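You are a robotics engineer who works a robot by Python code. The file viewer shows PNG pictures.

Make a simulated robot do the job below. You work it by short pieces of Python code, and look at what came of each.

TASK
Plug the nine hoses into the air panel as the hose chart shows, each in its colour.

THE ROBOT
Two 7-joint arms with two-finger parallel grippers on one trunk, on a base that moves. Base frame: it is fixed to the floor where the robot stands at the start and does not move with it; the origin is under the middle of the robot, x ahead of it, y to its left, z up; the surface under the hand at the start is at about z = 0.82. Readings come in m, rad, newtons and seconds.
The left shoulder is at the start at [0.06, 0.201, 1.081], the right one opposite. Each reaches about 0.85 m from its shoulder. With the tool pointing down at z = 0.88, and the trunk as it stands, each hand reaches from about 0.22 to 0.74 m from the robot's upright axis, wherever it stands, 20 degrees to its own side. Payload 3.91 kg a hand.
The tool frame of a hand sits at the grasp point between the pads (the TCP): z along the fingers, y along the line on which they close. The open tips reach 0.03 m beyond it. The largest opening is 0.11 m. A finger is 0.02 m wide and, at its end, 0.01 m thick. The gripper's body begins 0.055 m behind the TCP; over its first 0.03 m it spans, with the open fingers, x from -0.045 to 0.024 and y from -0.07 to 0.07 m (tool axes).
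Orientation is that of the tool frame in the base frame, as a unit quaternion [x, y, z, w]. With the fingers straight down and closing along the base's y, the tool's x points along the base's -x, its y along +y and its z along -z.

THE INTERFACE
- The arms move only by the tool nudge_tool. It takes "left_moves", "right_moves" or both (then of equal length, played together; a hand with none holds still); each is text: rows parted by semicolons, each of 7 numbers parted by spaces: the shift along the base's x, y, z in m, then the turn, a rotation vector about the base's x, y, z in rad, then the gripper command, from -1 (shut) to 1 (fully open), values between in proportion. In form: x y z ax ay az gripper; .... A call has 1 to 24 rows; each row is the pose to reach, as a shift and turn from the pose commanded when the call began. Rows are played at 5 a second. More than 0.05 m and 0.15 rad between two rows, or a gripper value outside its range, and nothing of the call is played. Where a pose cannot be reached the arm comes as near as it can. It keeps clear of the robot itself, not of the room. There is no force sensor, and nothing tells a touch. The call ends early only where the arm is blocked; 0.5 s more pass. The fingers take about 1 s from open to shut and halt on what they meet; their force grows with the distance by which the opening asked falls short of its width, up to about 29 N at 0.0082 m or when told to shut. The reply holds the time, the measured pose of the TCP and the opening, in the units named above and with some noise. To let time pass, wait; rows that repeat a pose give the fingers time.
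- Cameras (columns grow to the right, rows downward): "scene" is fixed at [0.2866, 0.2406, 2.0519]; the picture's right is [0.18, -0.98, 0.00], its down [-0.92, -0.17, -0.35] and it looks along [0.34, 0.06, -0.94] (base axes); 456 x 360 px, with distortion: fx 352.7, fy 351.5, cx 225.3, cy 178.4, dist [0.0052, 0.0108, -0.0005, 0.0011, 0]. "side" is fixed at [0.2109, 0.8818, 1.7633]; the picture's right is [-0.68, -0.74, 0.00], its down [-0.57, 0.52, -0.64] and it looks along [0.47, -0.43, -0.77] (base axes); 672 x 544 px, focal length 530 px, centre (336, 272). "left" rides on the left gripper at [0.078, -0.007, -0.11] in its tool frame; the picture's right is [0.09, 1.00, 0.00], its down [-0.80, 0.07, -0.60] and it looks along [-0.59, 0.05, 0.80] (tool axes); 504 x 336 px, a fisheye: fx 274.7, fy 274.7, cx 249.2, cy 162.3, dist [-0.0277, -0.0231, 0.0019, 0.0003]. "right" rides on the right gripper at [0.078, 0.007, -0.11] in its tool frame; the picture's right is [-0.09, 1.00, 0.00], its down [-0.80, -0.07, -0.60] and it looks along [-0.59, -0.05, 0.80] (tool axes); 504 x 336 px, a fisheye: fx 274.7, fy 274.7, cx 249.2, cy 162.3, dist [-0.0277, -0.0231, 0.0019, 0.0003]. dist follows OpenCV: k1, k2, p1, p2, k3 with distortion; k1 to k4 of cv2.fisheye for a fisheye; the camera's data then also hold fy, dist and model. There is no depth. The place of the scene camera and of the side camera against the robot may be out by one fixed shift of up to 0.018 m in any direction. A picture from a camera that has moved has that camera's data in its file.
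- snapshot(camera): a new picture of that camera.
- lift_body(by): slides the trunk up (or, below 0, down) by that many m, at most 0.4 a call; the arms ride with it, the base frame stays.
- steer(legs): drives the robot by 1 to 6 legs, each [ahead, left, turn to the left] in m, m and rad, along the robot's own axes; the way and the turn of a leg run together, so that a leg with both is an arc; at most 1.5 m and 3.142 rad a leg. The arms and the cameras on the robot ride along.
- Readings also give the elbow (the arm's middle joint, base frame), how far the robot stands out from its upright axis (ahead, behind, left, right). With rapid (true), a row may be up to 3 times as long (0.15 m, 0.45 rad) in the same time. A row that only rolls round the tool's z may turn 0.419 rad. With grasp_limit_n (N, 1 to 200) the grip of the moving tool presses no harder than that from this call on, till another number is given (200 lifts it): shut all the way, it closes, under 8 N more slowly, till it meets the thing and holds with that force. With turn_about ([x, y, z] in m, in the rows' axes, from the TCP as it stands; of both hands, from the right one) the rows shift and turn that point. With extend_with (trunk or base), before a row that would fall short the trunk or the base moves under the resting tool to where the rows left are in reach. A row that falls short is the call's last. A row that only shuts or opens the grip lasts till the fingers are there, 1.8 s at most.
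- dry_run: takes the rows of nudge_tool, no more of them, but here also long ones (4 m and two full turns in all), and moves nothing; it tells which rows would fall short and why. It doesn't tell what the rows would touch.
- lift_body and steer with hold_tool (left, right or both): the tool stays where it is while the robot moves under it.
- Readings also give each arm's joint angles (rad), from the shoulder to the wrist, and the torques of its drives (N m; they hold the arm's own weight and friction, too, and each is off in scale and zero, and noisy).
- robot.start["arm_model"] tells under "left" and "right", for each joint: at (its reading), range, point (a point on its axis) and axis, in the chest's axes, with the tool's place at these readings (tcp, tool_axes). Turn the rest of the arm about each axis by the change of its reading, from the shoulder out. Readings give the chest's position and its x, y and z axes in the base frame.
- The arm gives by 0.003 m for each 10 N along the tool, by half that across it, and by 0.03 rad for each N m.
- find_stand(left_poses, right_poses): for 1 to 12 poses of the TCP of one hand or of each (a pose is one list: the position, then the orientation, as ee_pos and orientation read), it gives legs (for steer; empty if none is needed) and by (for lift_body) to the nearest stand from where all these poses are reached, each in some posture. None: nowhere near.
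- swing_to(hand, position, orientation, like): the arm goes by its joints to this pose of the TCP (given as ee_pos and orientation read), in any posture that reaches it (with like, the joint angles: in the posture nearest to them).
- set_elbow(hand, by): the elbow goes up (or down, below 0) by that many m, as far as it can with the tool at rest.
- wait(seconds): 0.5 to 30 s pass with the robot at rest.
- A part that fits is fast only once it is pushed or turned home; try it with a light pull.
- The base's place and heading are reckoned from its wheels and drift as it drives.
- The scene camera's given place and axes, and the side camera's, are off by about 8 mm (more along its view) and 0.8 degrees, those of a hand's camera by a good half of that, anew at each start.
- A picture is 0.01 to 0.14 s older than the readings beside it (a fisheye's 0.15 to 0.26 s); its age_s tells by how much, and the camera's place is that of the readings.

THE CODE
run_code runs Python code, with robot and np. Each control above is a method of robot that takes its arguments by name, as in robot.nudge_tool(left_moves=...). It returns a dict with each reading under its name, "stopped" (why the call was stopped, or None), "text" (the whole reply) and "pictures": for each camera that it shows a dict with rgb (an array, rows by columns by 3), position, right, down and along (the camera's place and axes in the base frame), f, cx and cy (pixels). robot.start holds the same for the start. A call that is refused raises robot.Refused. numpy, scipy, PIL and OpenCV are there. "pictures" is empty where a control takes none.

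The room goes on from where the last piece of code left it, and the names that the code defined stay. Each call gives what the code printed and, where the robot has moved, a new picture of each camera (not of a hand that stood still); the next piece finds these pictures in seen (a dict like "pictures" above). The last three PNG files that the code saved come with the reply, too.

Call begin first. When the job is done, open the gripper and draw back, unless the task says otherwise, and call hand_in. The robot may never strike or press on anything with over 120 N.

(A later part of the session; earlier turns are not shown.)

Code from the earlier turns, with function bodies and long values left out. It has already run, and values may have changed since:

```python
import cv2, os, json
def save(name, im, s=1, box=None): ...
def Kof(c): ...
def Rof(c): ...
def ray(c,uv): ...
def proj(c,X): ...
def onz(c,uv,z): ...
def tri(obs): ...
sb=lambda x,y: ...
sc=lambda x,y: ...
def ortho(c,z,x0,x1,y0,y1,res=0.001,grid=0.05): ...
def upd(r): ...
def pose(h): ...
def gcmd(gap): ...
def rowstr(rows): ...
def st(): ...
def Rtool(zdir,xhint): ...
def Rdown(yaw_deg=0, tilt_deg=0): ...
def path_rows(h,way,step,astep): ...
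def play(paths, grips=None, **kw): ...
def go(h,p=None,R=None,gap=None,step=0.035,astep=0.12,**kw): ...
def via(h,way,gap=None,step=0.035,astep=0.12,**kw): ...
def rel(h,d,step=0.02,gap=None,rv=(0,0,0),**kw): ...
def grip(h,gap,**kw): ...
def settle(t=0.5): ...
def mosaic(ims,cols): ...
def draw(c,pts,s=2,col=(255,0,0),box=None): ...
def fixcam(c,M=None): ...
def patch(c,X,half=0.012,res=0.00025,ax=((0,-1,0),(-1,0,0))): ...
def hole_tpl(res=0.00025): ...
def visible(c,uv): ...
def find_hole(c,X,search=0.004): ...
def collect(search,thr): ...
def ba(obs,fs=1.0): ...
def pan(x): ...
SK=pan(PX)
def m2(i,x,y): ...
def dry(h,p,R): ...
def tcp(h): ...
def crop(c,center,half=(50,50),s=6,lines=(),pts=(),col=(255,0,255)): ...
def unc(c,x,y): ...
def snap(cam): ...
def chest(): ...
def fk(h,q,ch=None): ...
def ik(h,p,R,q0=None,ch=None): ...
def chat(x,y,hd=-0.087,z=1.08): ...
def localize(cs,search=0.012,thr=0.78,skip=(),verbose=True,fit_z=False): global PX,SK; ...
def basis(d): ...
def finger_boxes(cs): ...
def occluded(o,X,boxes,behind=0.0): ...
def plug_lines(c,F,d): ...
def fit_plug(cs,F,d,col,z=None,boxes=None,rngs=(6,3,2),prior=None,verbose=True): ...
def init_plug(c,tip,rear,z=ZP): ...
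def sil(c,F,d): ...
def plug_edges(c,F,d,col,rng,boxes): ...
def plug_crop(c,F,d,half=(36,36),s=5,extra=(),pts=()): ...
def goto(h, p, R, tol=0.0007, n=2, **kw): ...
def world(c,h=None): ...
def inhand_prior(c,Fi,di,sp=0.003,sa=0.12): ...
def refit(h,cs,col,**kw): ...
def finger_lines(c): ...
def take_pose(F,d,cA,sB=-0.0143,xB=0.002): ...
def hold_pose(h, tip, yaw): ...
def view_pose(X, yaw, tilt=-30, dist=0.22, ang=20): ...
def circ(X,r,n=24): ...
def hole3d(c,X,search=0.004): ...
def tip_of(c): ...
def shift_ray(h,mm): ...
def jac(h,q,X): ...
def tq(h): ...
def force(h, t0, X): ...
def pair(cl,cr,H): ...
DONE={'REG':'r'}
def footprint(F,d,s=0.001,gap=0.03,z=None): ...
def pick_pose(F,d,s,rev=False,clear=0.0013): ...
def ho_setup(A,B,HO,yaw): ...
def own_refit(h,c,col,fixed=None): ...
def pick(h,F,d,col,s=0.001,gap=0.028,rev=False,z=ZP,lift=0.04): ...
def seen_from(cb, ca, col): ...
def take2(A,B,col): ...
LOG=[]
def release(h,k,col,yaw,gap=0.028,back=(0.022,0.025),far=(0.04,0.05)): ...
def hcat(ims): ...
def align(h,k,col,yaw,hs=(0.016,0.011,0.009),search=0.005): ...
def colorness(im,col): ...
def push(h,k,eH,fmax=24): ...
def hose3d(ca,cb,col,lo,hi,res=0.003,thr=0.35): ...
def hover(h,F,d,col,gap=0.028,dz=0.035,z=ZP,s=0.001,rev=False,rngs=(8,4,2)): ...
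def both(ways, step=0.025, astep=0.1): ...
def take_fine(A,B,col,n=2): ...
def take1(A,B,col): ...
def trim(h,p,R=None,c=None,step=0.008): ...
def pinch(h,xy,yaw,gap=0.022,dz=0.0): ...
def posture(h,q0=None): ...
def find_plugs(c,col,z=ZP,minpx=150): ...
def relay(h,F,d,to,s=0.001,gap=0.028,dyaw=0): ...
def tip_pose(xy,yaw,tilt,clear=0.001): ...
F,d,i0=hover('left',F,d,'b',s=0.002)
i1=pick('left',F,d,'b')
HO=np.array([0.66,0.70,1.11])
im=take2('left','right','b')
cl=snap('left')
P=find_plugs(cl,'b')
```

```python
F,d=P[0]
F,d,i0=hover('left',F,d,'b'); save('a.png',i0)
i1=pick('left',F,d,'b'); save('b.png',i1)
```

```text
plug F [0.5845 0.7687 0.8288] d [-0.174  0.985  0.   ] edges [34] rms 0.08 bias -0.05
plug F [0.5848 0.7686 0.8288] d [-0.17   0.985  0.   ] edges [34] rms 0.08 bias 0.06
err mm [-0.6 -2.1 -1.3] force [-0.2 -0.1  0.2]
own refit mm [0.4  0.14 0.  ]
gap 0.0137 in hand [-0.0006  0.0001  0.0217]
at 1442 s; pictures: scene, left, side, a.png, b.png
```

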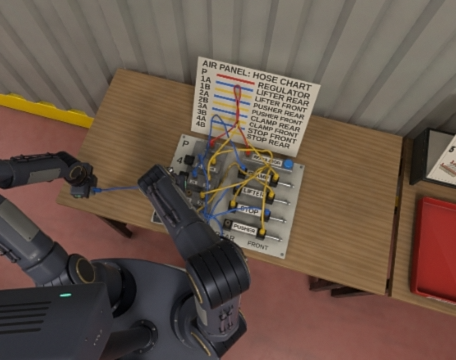

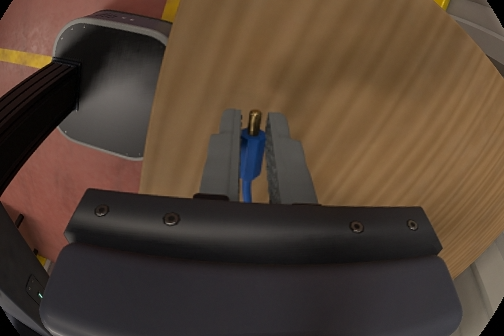

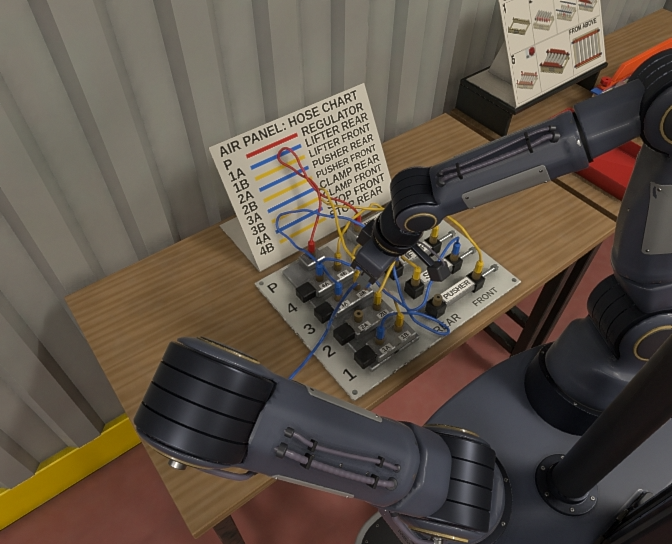

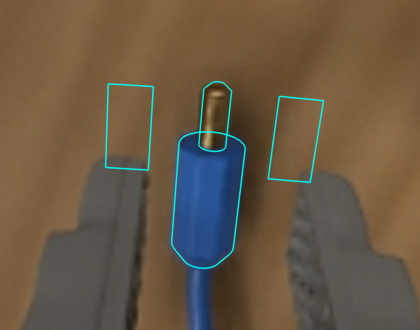

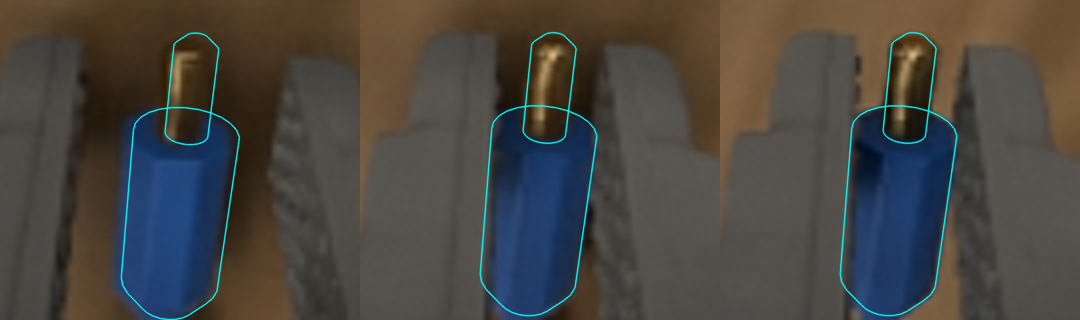

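```python
both([{'left':([0.60,0.80,1.03],Rdown(-90)),'right':hold_pose('right',[0.58,0.45,1.10],15)},
      {'left':([0.60,0.80,1.18],Rdown(-95)),'right':hold_pose('right',[0.56,0.40,1.14],25)}])
k='PR'; yaw=35
both([{'left':([0.59,0.63,1.20],Rdown(-95)),'right':hold_pose('right',[0.53,0.23,1.12],yaw)},
      {'left':([0.59,0.61,1.17],Rdown(-95)),'right':hold_pose('right',SK[k]+[-0.02,-0.04,0.13],yaw)}])
settle(); cr=snap('right'); save('a.png',crop(cr,proj(cr,SK[k]),(110,80),4,[circ(SK[k],0.008)])); st()
```

```text
left [0.5909 0.6118 1.1697] z [-0.003 -0.006 -1.   ] x [ 0.089  0.996 -0.006] gap 0.0137 q [ 0.45  0.16  0.82  1.77 -0.44  1.41 -1.09]
right [0.5231 0.2323 1.0711] z [ 0.254  0.181 -0.95 ] x [-0.78  -0.543 -0.312] gap 0.014 q [-0.57 -0.01 -0.47  2.24 -0.26  0.7  -0.47]
t 1450.1 base [0.1937, 0.4528, -0.095] chest [0.1915, 0.4534, 1.1202]
at 1450 s; pictures: scene, right, left, side, a.png
```

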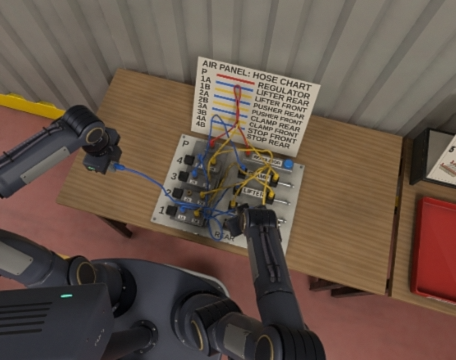

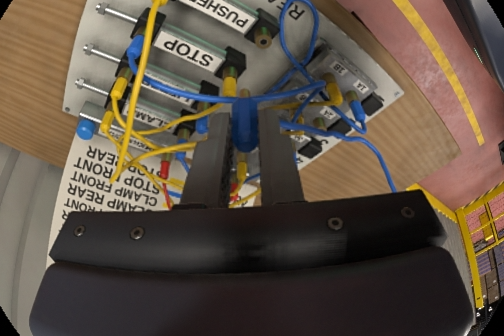

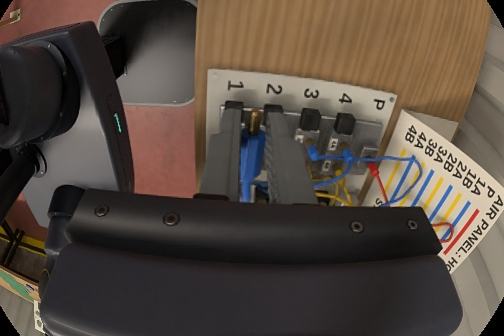

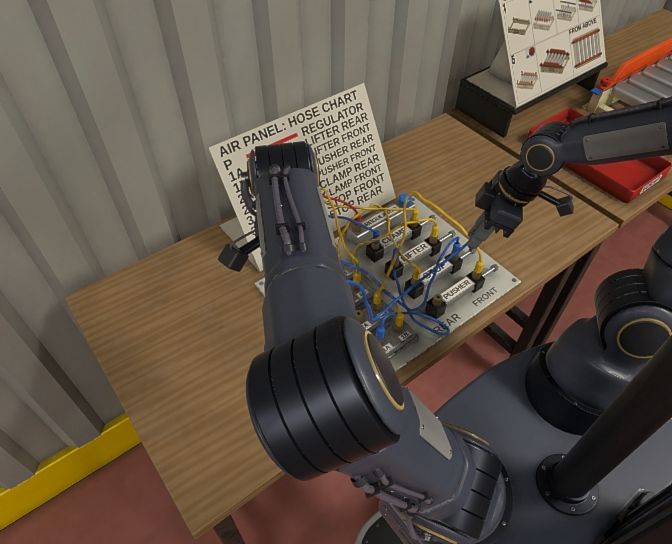

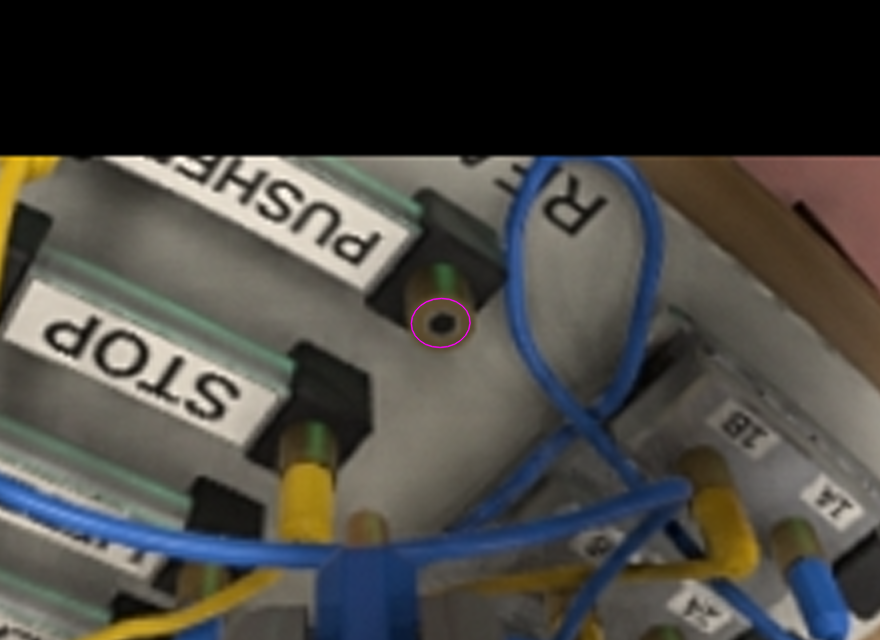

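```python
both([{'left':([0.59,0.60,1.15],Rdown(-95)),'right':hold_pose('right',SK[k]+[-0.022,-0.028,0.05],yaw)}],step=0.012)
go('right',*hold_pose('right',SK[k]+[-0.010,-0.012,0.020],yaw),step=0.01); settle()
c=snap('right'); save('a.png',plug_crop(c,*world(c),(80,70),4,[circ(SK[k],0.008)])); st()
```

```text
left [0.5908 0.5997 1.1482] z [ 0.004 -0.002 -1.   ] x [ 0.086  0.996 -0.001] gap 0.0137 q [ 0.42  0.19  0.82  1.83 -0.48  1.35 -1.02]
right [0.5339 0.2599 0.9593] z [ 0.254  0.172 -0.952] x [-0.778 -0.548 -0.307] gap 0.014 q [-0.42  0.39 -0.42  2.35  0.    0.2  -0.7 ]
t 1453.7 base [0.1937, 0.4528, -0.095] chest [0.1918, 0.4535, 1.1199]
at 1454 s; pictures: scene, right, left, side, a.png
```

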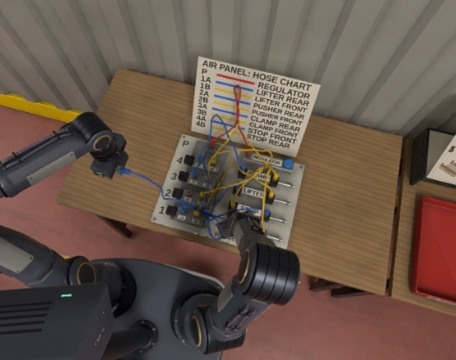

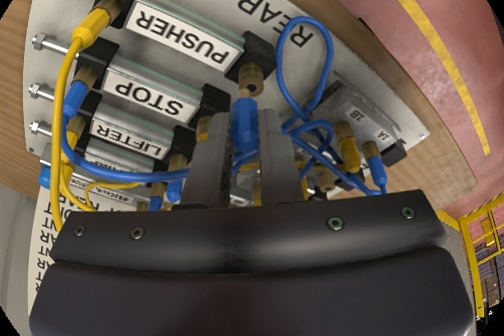

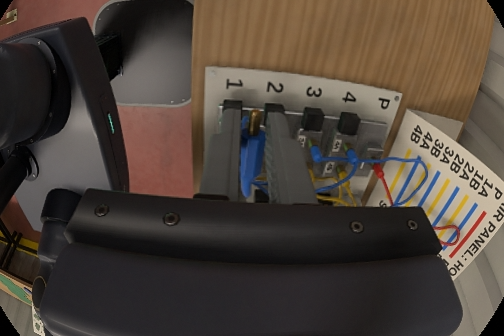

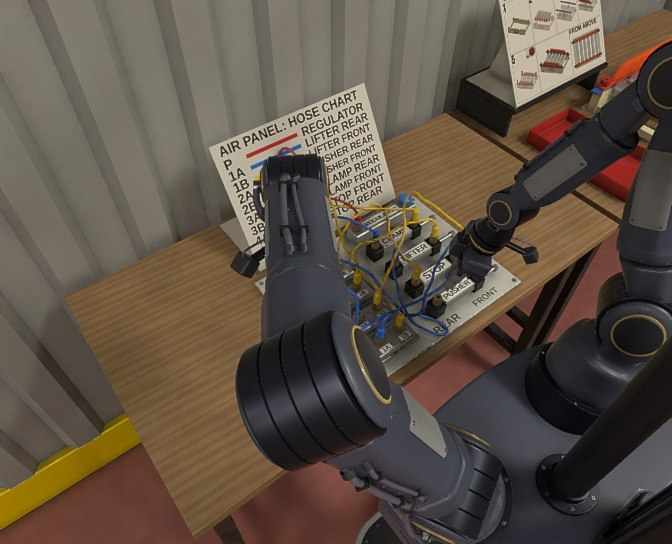

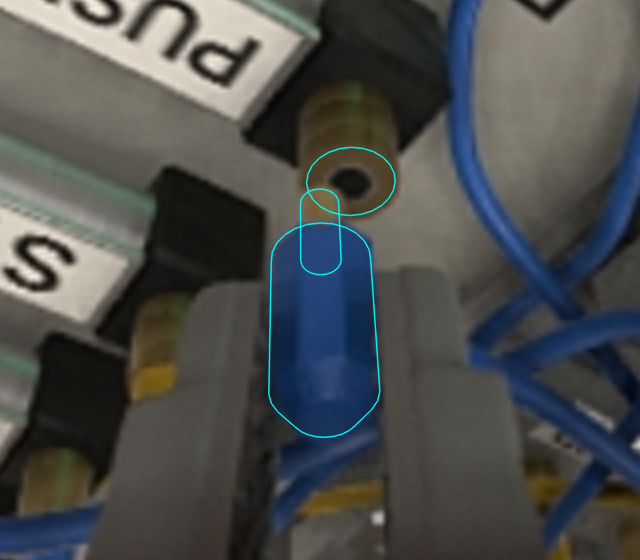

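```python
eH,i0=align('right',k,'b',yaw); save('a.png',i0); print(eH)
```

```text
own refit mm [0.06 0.33 0.05]
hole off [ 0.9 -0.2  0. ] score 0.86 rel [ -2.   -0.6 -16.7] lean [-0.002  0.003 -1.   ]
hole off [-0.4  0.5  0. ] score 0.87 rel [ -2.6  -0.9 -15.8] lean [-0.001  0.003 -1.   ]
hole off [-0.4  0.8  0. ] score 0.83 rel [ -1.8  -1.6 -16.9] lean [-0.002  0.005 -1.   ]
(array([ 0.0002, -0.0005, -0.0093]), array([0.5505, 0.2749, 0.8829]))
at 1457 s; pictures: scene, right, side, a.png
```

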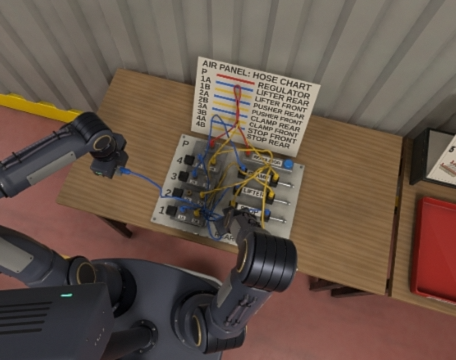

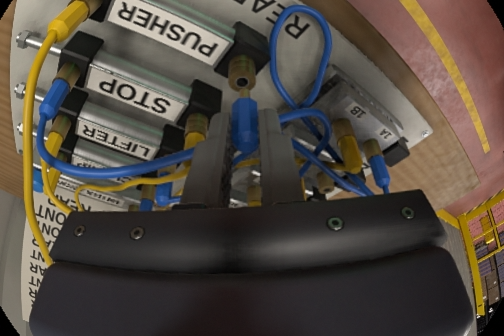

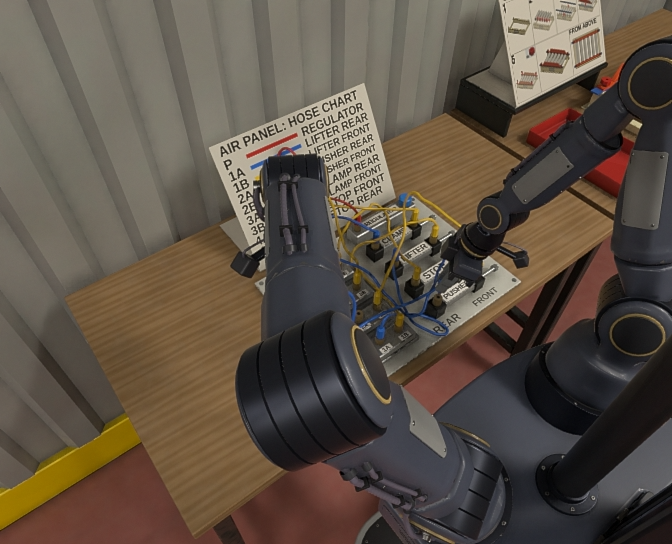

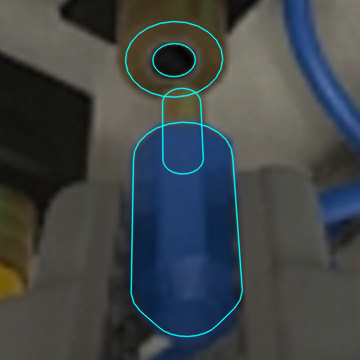

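```python
ok,i1=push('right',k,eH); save('a.png',i1)
if ok:
    r=release('right',k,'b',yaw,far=(0.025,0.05)); save('b.png',r)
st()
```

```text
-4:-1.4/-3N -8:-4.8/-7N -14:-9.5/-9N -17:-11.7/-14N -20:-14.7/-9N -23:-14.9/-22N -26:-14.8/-34N lateral [1.8 1.1]
eased [-3.8 -3.4  0.2] seat depth -14.8 OK
left [0.5899 0.5995 1.1496] z [ 0.004 -0.002 -1.   ] x [ 0.086  0.996 -0.001] gap 0.0137 q [ 0.42  0.2   0.82  1.83 -0.48  1.35 -1.02]
right [0.5036 0.2438 0.9974] z [ 0.256  0.18  -0.95 ] x [-0.779 -0.543 -0.313] gap 0.0276 q [-0.55  0.17 -0.55  2.41 -0.15  0.35 -0.6 ]
t 1465.9 base [0.1937, 0.4528, -0.095] chest [0.1922, 0.4525, 1.1193]
at 1466 s; pictures: scene, right, side, a.png, b.png
```

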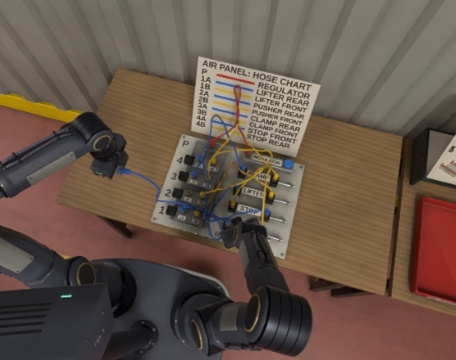

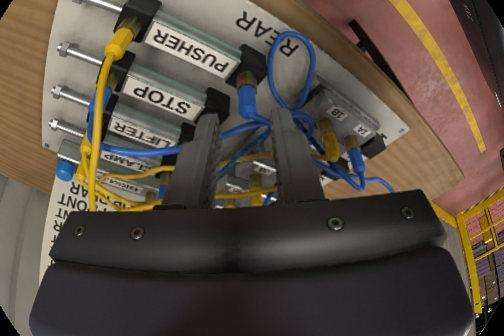

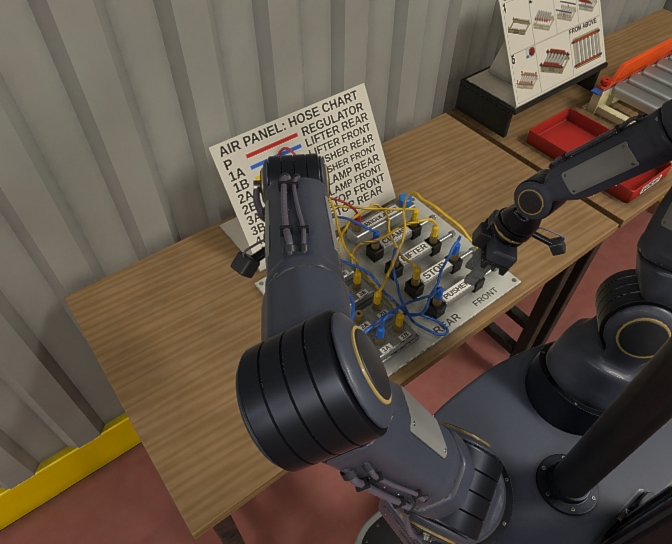

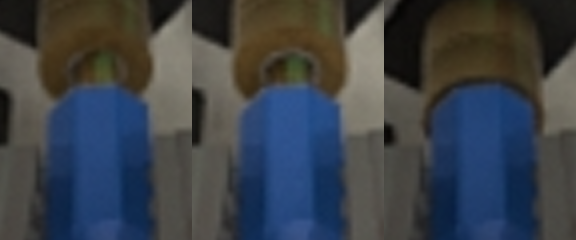

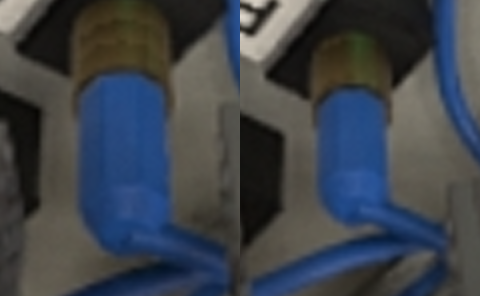

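```python
rel('right',[0.005,0,0.08]); go('right',[0.53,0.22,1.17],Rdown(-20,10)); posture('right')
HO=np.array([0.59,0.64,1.13])
im=ho_setup('left','right',HO,-95); save('b.png',im); st()
```

```text
posture right [-0.117, 0.126, 0.129, 1.756, -0.264, 1.51, 0.578]
left [0.5881 0.6391 1.154 ] z [ 0.     0.006 -1.   ] x [0.088 0.996 0.006] gap 0.0137 q [ 0.52  0.11  0.78  1.83 -0.44  1.35 -1.18]
right [0.577  0.5107 1.1643] z [ 0.089  0.945 -0.313] x [0.031 0.312 0.95 ] gap 0.0316 q [-0.13  0.45  0.32  2.01  1.24  0.72  0.98]
t 1475.6 base [0.1937, 0.4528, -0.095] chest [0.1926, 0.4529, 1.1193]
at 1476 s; pictures: scene, right, left, side, b.png
```

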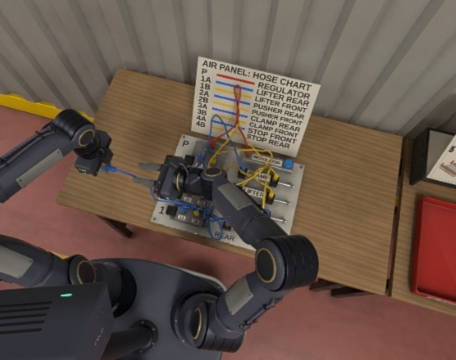

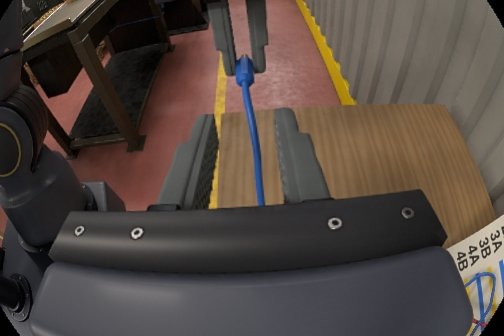

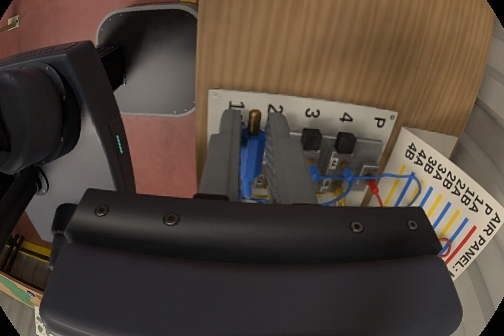

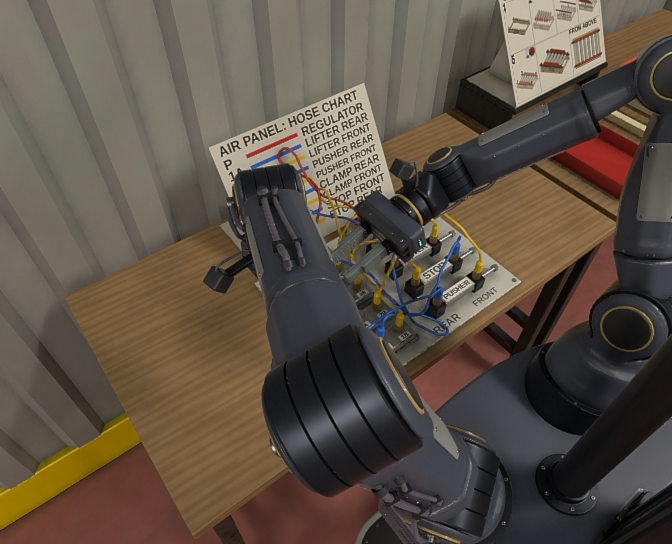

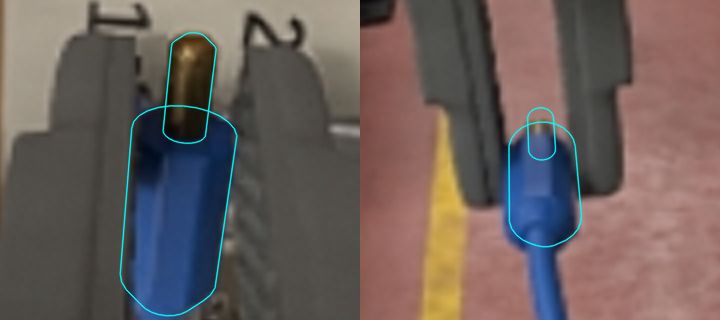

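```python
im=take1('left','right','b'); save('a.png',im)
```

```text
seen shift mm [-0.  0.  3.]
B off mm [-0.6  0.4  4.9]
seen shift mm [-0.  -1.   3.9]
B off mm [-0.1 -0.6  1.7]
seen shift mm [-0. -1.  3.]
B off mm [-0.1  0.4 -1. ]
in B [ 6.0302  0.     41.8509]
at 1482 s; pictures: scene, right, side, a.png
```

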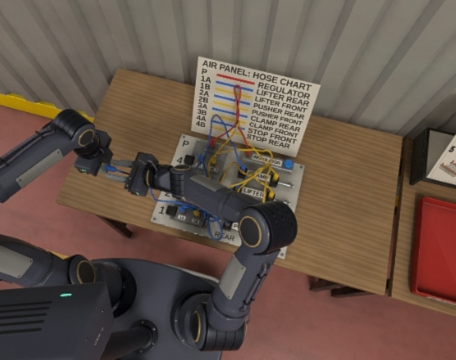

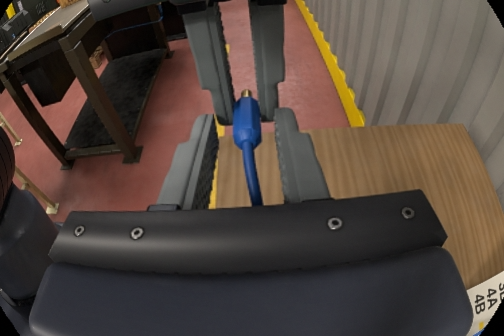

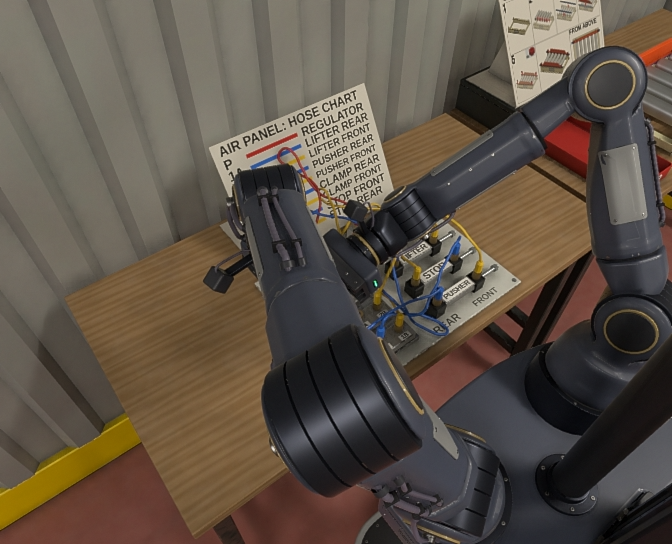

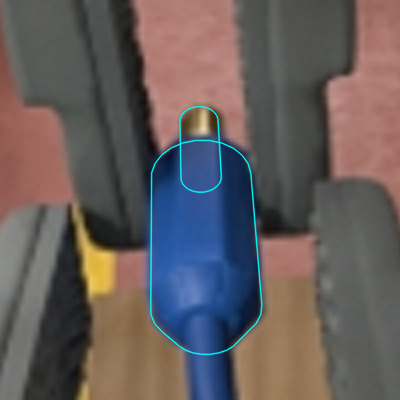

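```python
im=take2('left','right','b'); save('a.png',im)
go('left',[0.55,0.84,1.15],Rdown(-50)); posture('left')
k='2A'; yaw=-90
via('right',[hold_pose('right',[0.61,0.54,1.08],-92),hold_pose('right',SK[k]+[0,0.045,0.10],yaw)],step=0.015); settle()
cr=snap('right'); save('b.png',crop(cr,proj(cr,SK[k]),(110,80),4,[circ(SK[k],0.008)])); st()
```

```text
gap 0.0138
own refit mm [ 0.82 -0.85  0.33]
(array([ 0.0069, -0.0008,  0.0422]), array([0.3034, 0.    , 0.9528]))
left [0.5495 0.8402 1.1476] z [ 0.  0. -1.] x [-0.637  0.771  0.   ] gap 0.0695 q [ 0.87 -0.08  0.4   1.78 -0.3   1.28 -1.19]
right [0.6351 0.4796 1.0396] z [-0.002 -0.298 -0.955] x [ 0.005  0.955 -0.298] gap 0.0138 q [-1.04  1.   -0.5   1.34 -0.1   1.27  2.19]
t 1495.1 base [0.1937, 0.4528, -0.095] chest [0.1937, 0.4542, 1.1197]
at 1495 s; pictures: scene, right, left, side, a.png, b.png
```

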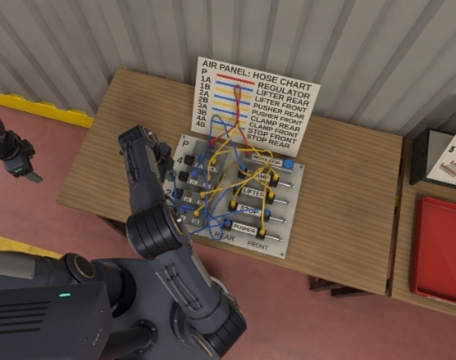

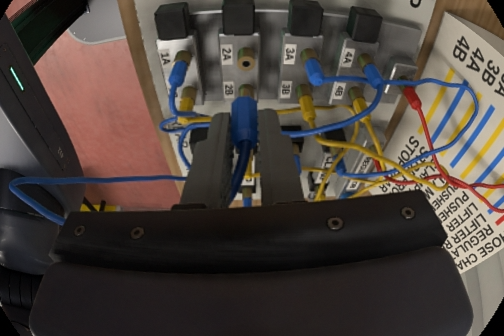

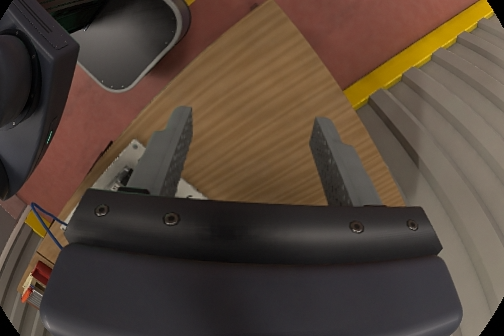

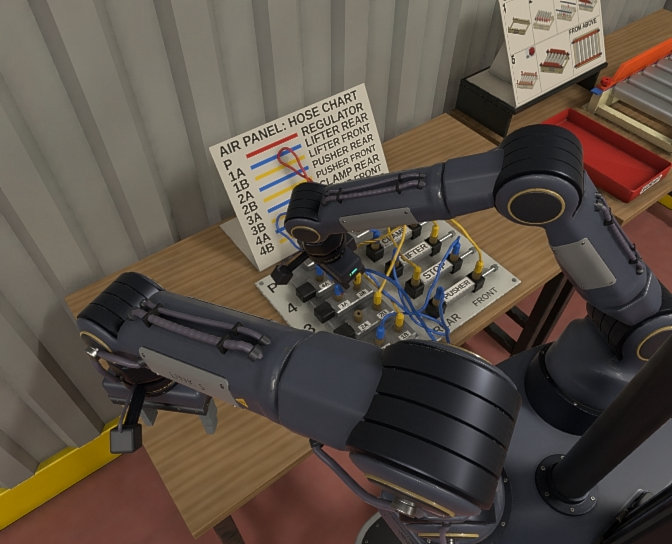

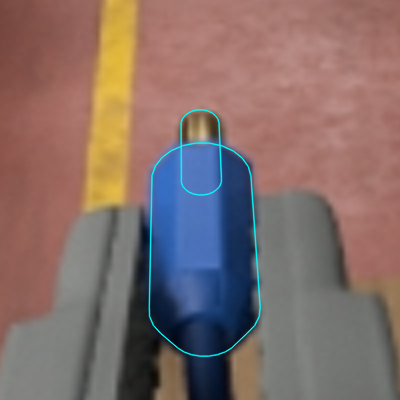

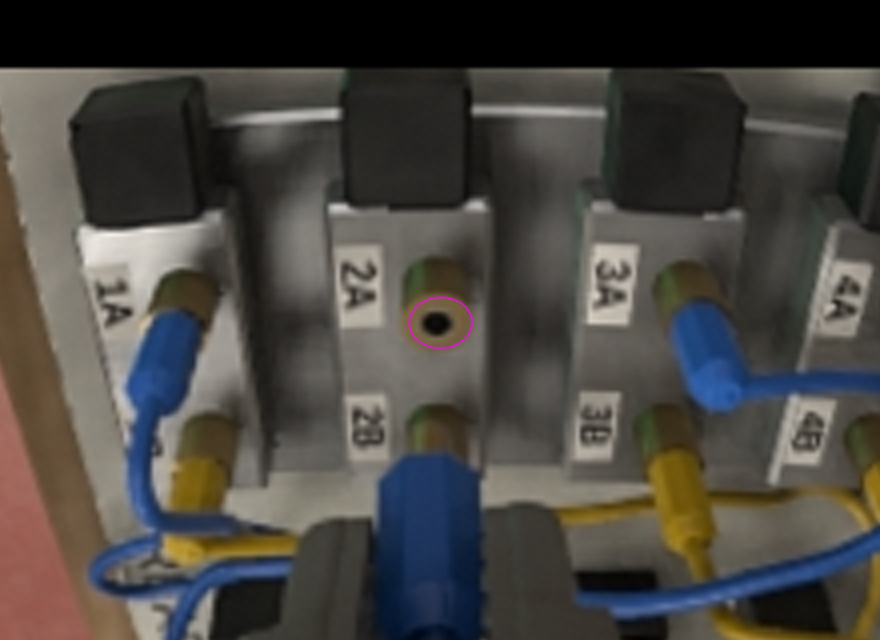

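```python
go('right',*hold_pose('right',SK[k]+[0,0.015,0.025],yaw),step=0.012)
eH,i0=align('right',k,'b',yaw); save('a.png',i0); print(eH)
```

```text
own refit mm [ 0.15 -0.08  0.06]
hole off [0.2 0.1 0. ] score 0.82 rel [ -0.1  -0.1 -17.1] lean [-0.002 -0.001 -1.   ]
hole off [0.7 0.1 0. ] score 0.82 rel [ -0.9   0.  -17.1] lean [-0.     0.001 -1.   ]
hole off [0.2 0.2 0. ] score 0.82 rel [ -0.5   0.4 -16.4] lean [-0.001  0.002 -1.   ]
(array([-0.    ,  0.0002, -0.0086]), array([0.6338, 0.4274, 0.8829]))
at 1501 s; pictures: scene, right, side, a.png
```

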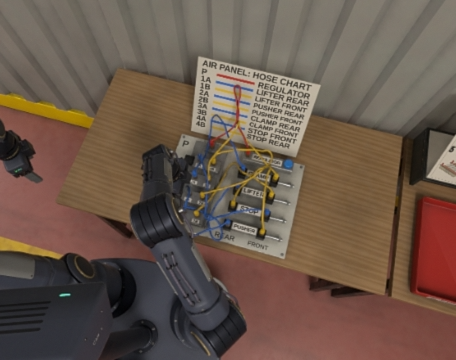

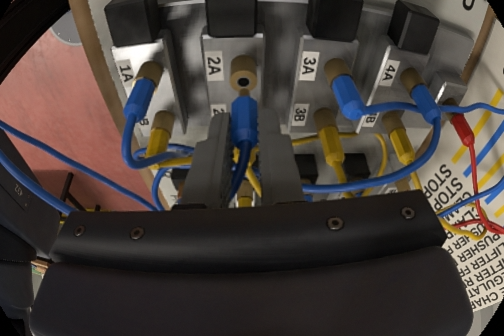

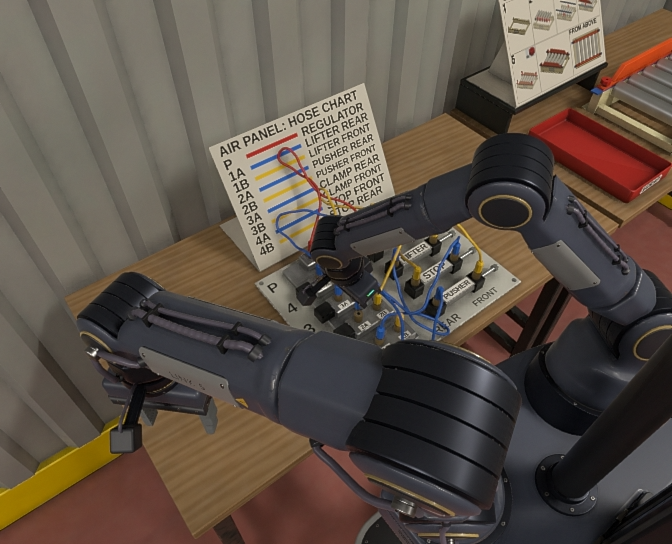

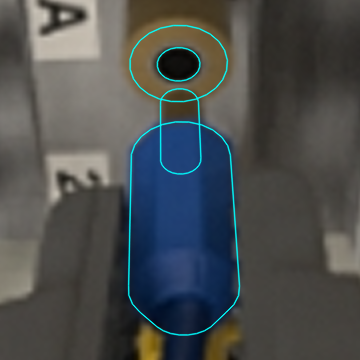

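```python
ok,i1=push('right',k,eH); save('a.png',i1)
if ok:
    r=release('right',k,'b',yaw); save('b.png',r)
st(); print(DONE); print([(l[0],round(l[2],1)) for l in LOG])
```

```text
-4:-4.2/0N -8:-7.4/-3N -14:-12.5/-6N -17:-12.2/-12N -20:-15.6/-11N -23:-16.5/-15N -26:-16.5/-23N -29:-16.6/-28N lateral [3.1 6.5]
eased [ 0.3  4.6 -2.7] seat depth -16.5 OK
left [0.5494 0.8398 1.1477] z [ 0.  0. -1.] x [-0.637  0.771  0.   ] gap 0.0695 q [ 0.87 -0.08  0.4   1.78 -0.3   1.28 -1.19]
right [0.6331 0.4965 0.9963] z [-0.001 -0.309 -0.951] x [-0.004  0.951 -0.309] gap 0.0278 q [-1.04  1.1  -0.49  1.33 -0.08  1.21  2.22]
t 1512.4 base [0.1937, 0.4528, -0.095] chest [0.1922, 0.4536, 1.1214]
{'REG': 'r', 'P': 'r', '4B': 'y', 'SR': 'y', '3A': 'b', 'CR': 'b', '3B': 'y', 'CF': 'y', 'LR': 'b', '1A': 'b', 'LF': 'y', '1B': 'y', 'SF': 'b', '4A': 'b', 'PF': 'y', '2B': 'y', 'PR': 'b', '2A': 'b'}
[('P', np.float64(-14.2)), ('4B', np.float64(-16.9)), ('SR', np.float64(-15.0)), ('3A', np.float64(-14.2)), ('CR', np.float64(-13.9)), ('3B', np.float64(-15.4)), ('CF', np.float64(-14.8)), ('LR', np.float64(-14.8)), ('1A', np.float64(-15.0)), ('LF', np.float64(-17.0)), ('1B', np.float64(-14.5)), ('SF', np.float64(-15.7)), ('4A', np.float64(-18.5)), ('PF', np.float64(-16.8)), ('2B', np.float64(-16.0)), ('PR', np.float64(-14.8)), ('2A', np.float64(-16.5))]
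at 1512 s; pictures: scene, right, side, a.png, b.png
```

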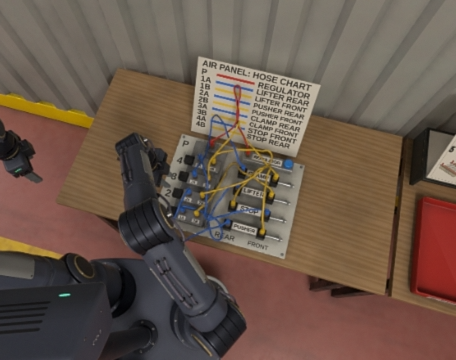

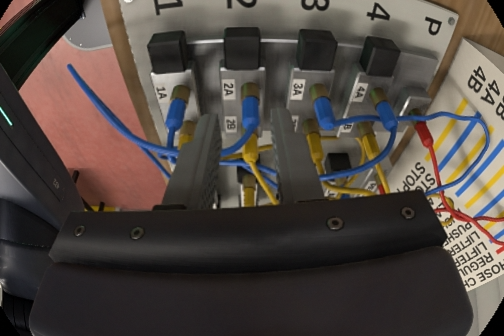

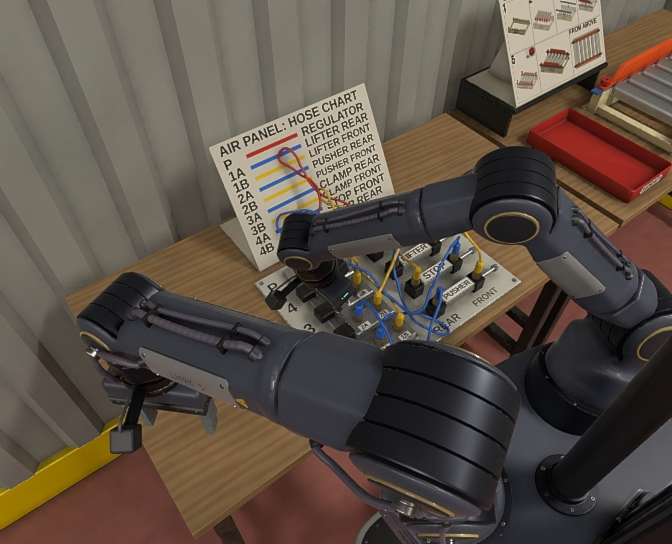

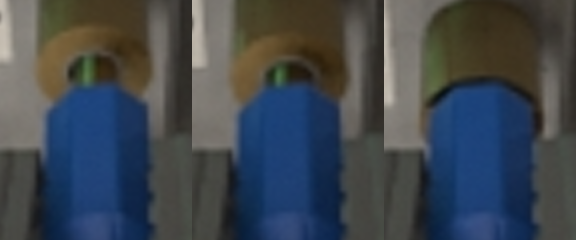

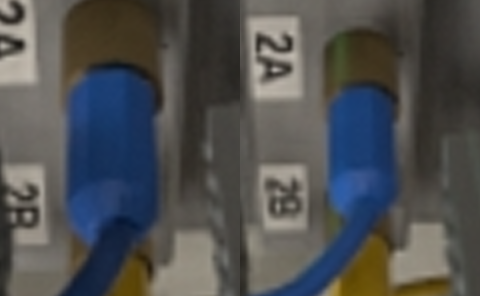

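```python
rel('right',[0,0.02,0.10])
via('right',[([0.58,0.42,1.19],Rdown(-55,0)),([0.54,0.15,1.19],Rdown(-10,5)),([0.56,0.0,1.15],Rdown(20,0))]); posture('right')
def shots(c,ks,half=(16,26),s=5):
    out=[]
    for kk in ks:
        X=SK[kk]; im=crop(c,proj(c,X+[0,0,0.008]),half,s)[::-1,::-1].copy(); cv2.putText(im,kk,(4,16),0,0.55,(255,255,255),2); out.append(im)
    return np.hstack(out)
go('left',[0.62,0.66,1.02],Rdown(-90,-20),gap=0.11)
rows=[]
for x,ks in ((0.60,['1A','1B','2A','2B']),(0.735,['3A','3B','4A','4B','P'])):
    go('left',[x,0.56,0.945],Rdown(-95,-32),step=0.02); settle(); c=snap('left'); rows.append(shots(c,ks)); save('c.png' if x>0.7 else 'b.png',c['rgb'][::-1,::-1].copy(),2)
save('a.png',np.hstack(rows)); st()
```

```text
posture right [0.442, 0.178, 0.124, 1.511, -0.354, 1.349, -0.702]
left [0.7346 0.5626 0.9452] z [-0.049 -0.528 -0.848] x [ 0.077  0.844 -0.531] gap 0.1093 q [ 0.51  0.88  0.58  1.52 -0.3   0.87 -1.47]
right [ 0.5616 -0.0014  1.1509] z [ 0.005  0.007 -1.   ] x [-0.94  -0.341 -0.007] gap 0.0278 q [ 0.44  0.17  0.12  1.52 -0.35  1.35 -0.7 ]
t 1528.7 base [0.1937, 0.4528, -0.095] chest [0.1931, 0.4531, 1.1186]
at 1529 s; pictures: scene, right, left, side, b.png, c.png, a.png
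```

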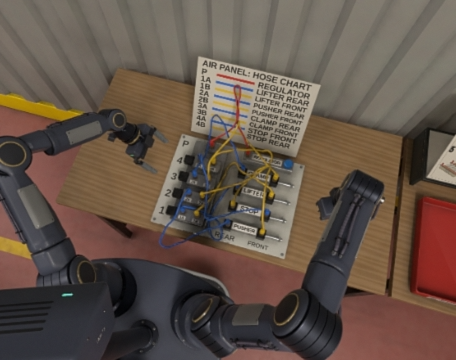

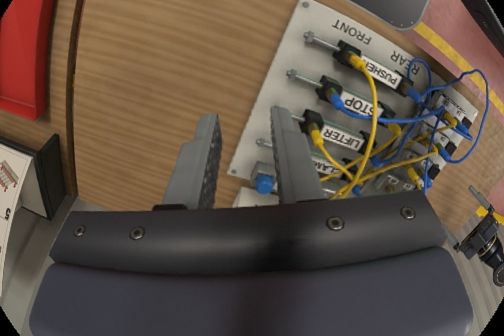

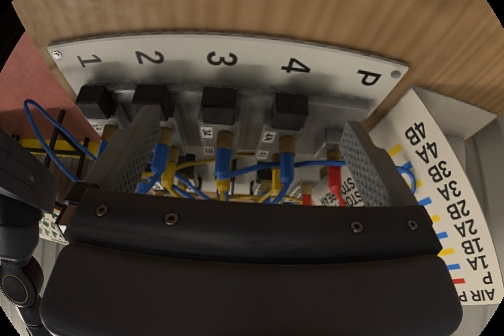

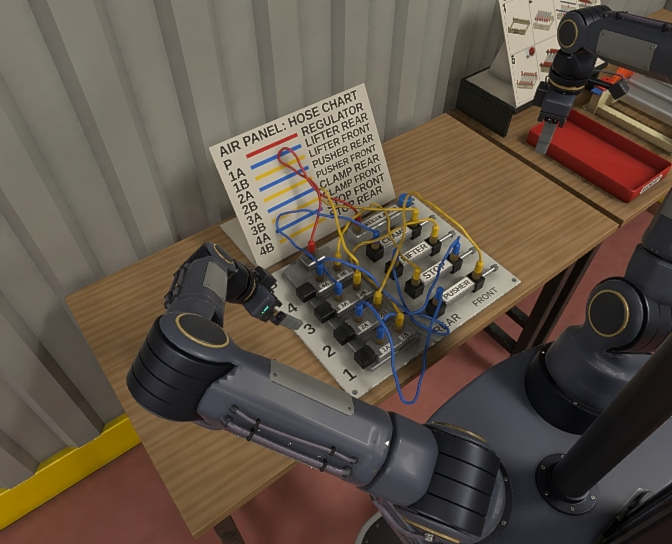

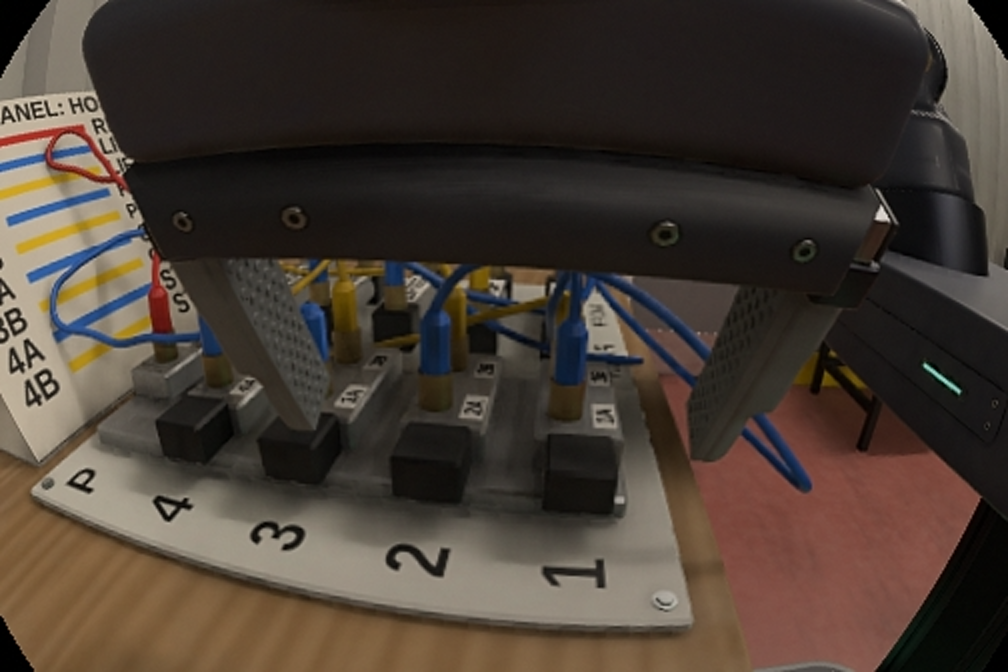

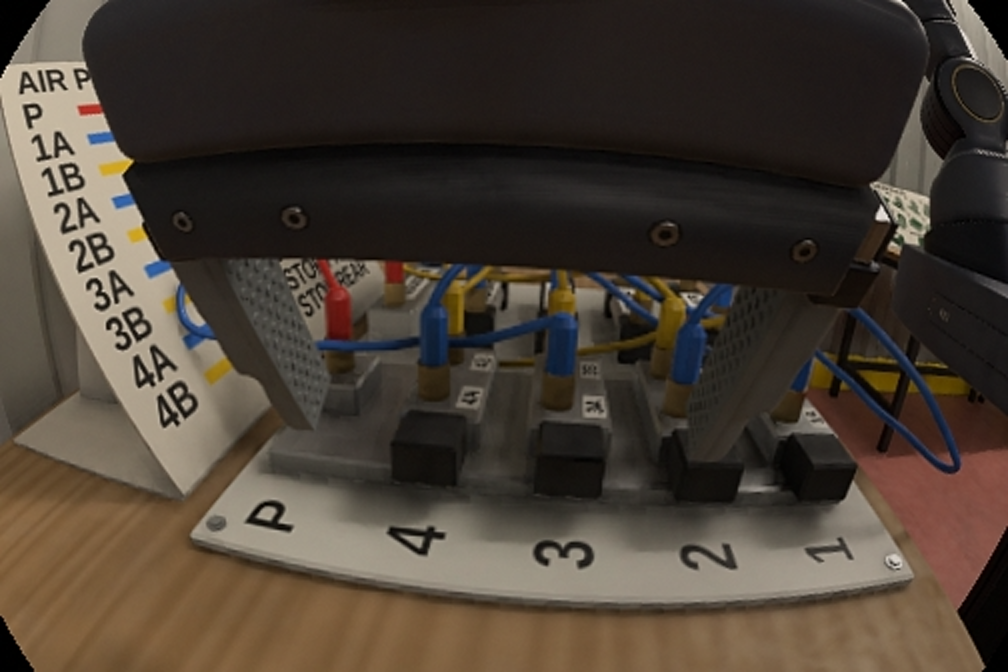

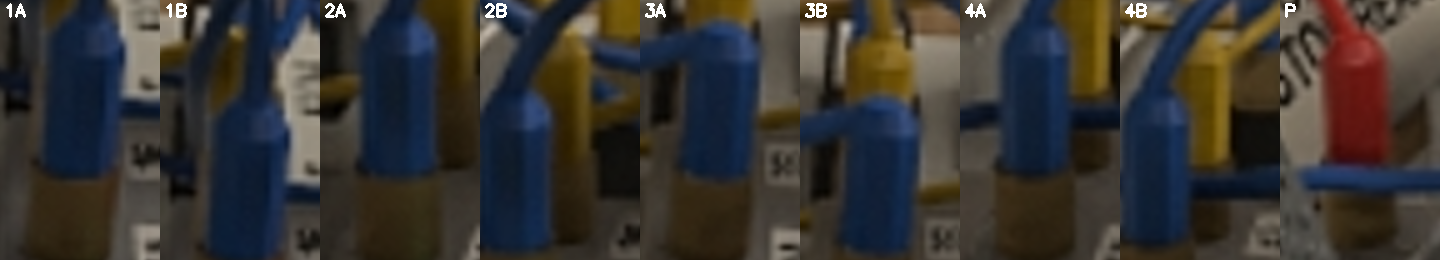

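```python
rows=[]
go('left',[0.665,0.55,0.975],Rdown(-95,-25),step=0.02); settle(); c=snap('left'); rows.append(shots(c,['1B','4B','P','3B','2B']))
go('left',[0.70,0.55,0.975],Rdown(-95,-25),step=0.02); settle(); c=snap('left'); rows.append(shots(c,['1B','2B','SR','CR','REG']))
go('left',[0.64,0.70,1.08],Rdown(-70,0),gap=0.11)
go('right',[0.60,-0.02,1.03],Rdown(80,-20),gap=0.11)
for x,ks in ((0.575,['PF','SF','PR','SR','LR']),(0.70,['LF','CF','LR','CR','REG'])):
    go('right',[x,0.01,0.965],Rdown(85,-30),step=0.02); settle(); c=snap('right'); rows.append(shots(c,ks)); save('c.png' if x>0.65 else 'b.png',c['rgb'][::-1,::-1].copy(),2)
save('a.png',np.vstack(rows)); st()
```

```text
left [0.6403 0.6999 1.0817] z [-0.004 -0.002 -1.   ] x [-0.339  0.941 -0.001] gap 0.1093 q [ 0.35  0.26  0.34  1.78 -0.48  1.15 -0.95]
right [0.6988 0.0088 0.9682] z [ 0.041  0.5   -0.865] x [-0.07  -0.862 -0.501] gap 0.1098 q [ 0.64  0.88  0.3   1.02 -0.07  1.35 -2.  ]
t 1539.9 base [0.1937, 0.4528, -0.095] chest [0.1931, 0.4528, 1.1186]
at 1540 s; pictures: scene, right, left, side, b.png, c.png, a.png
```

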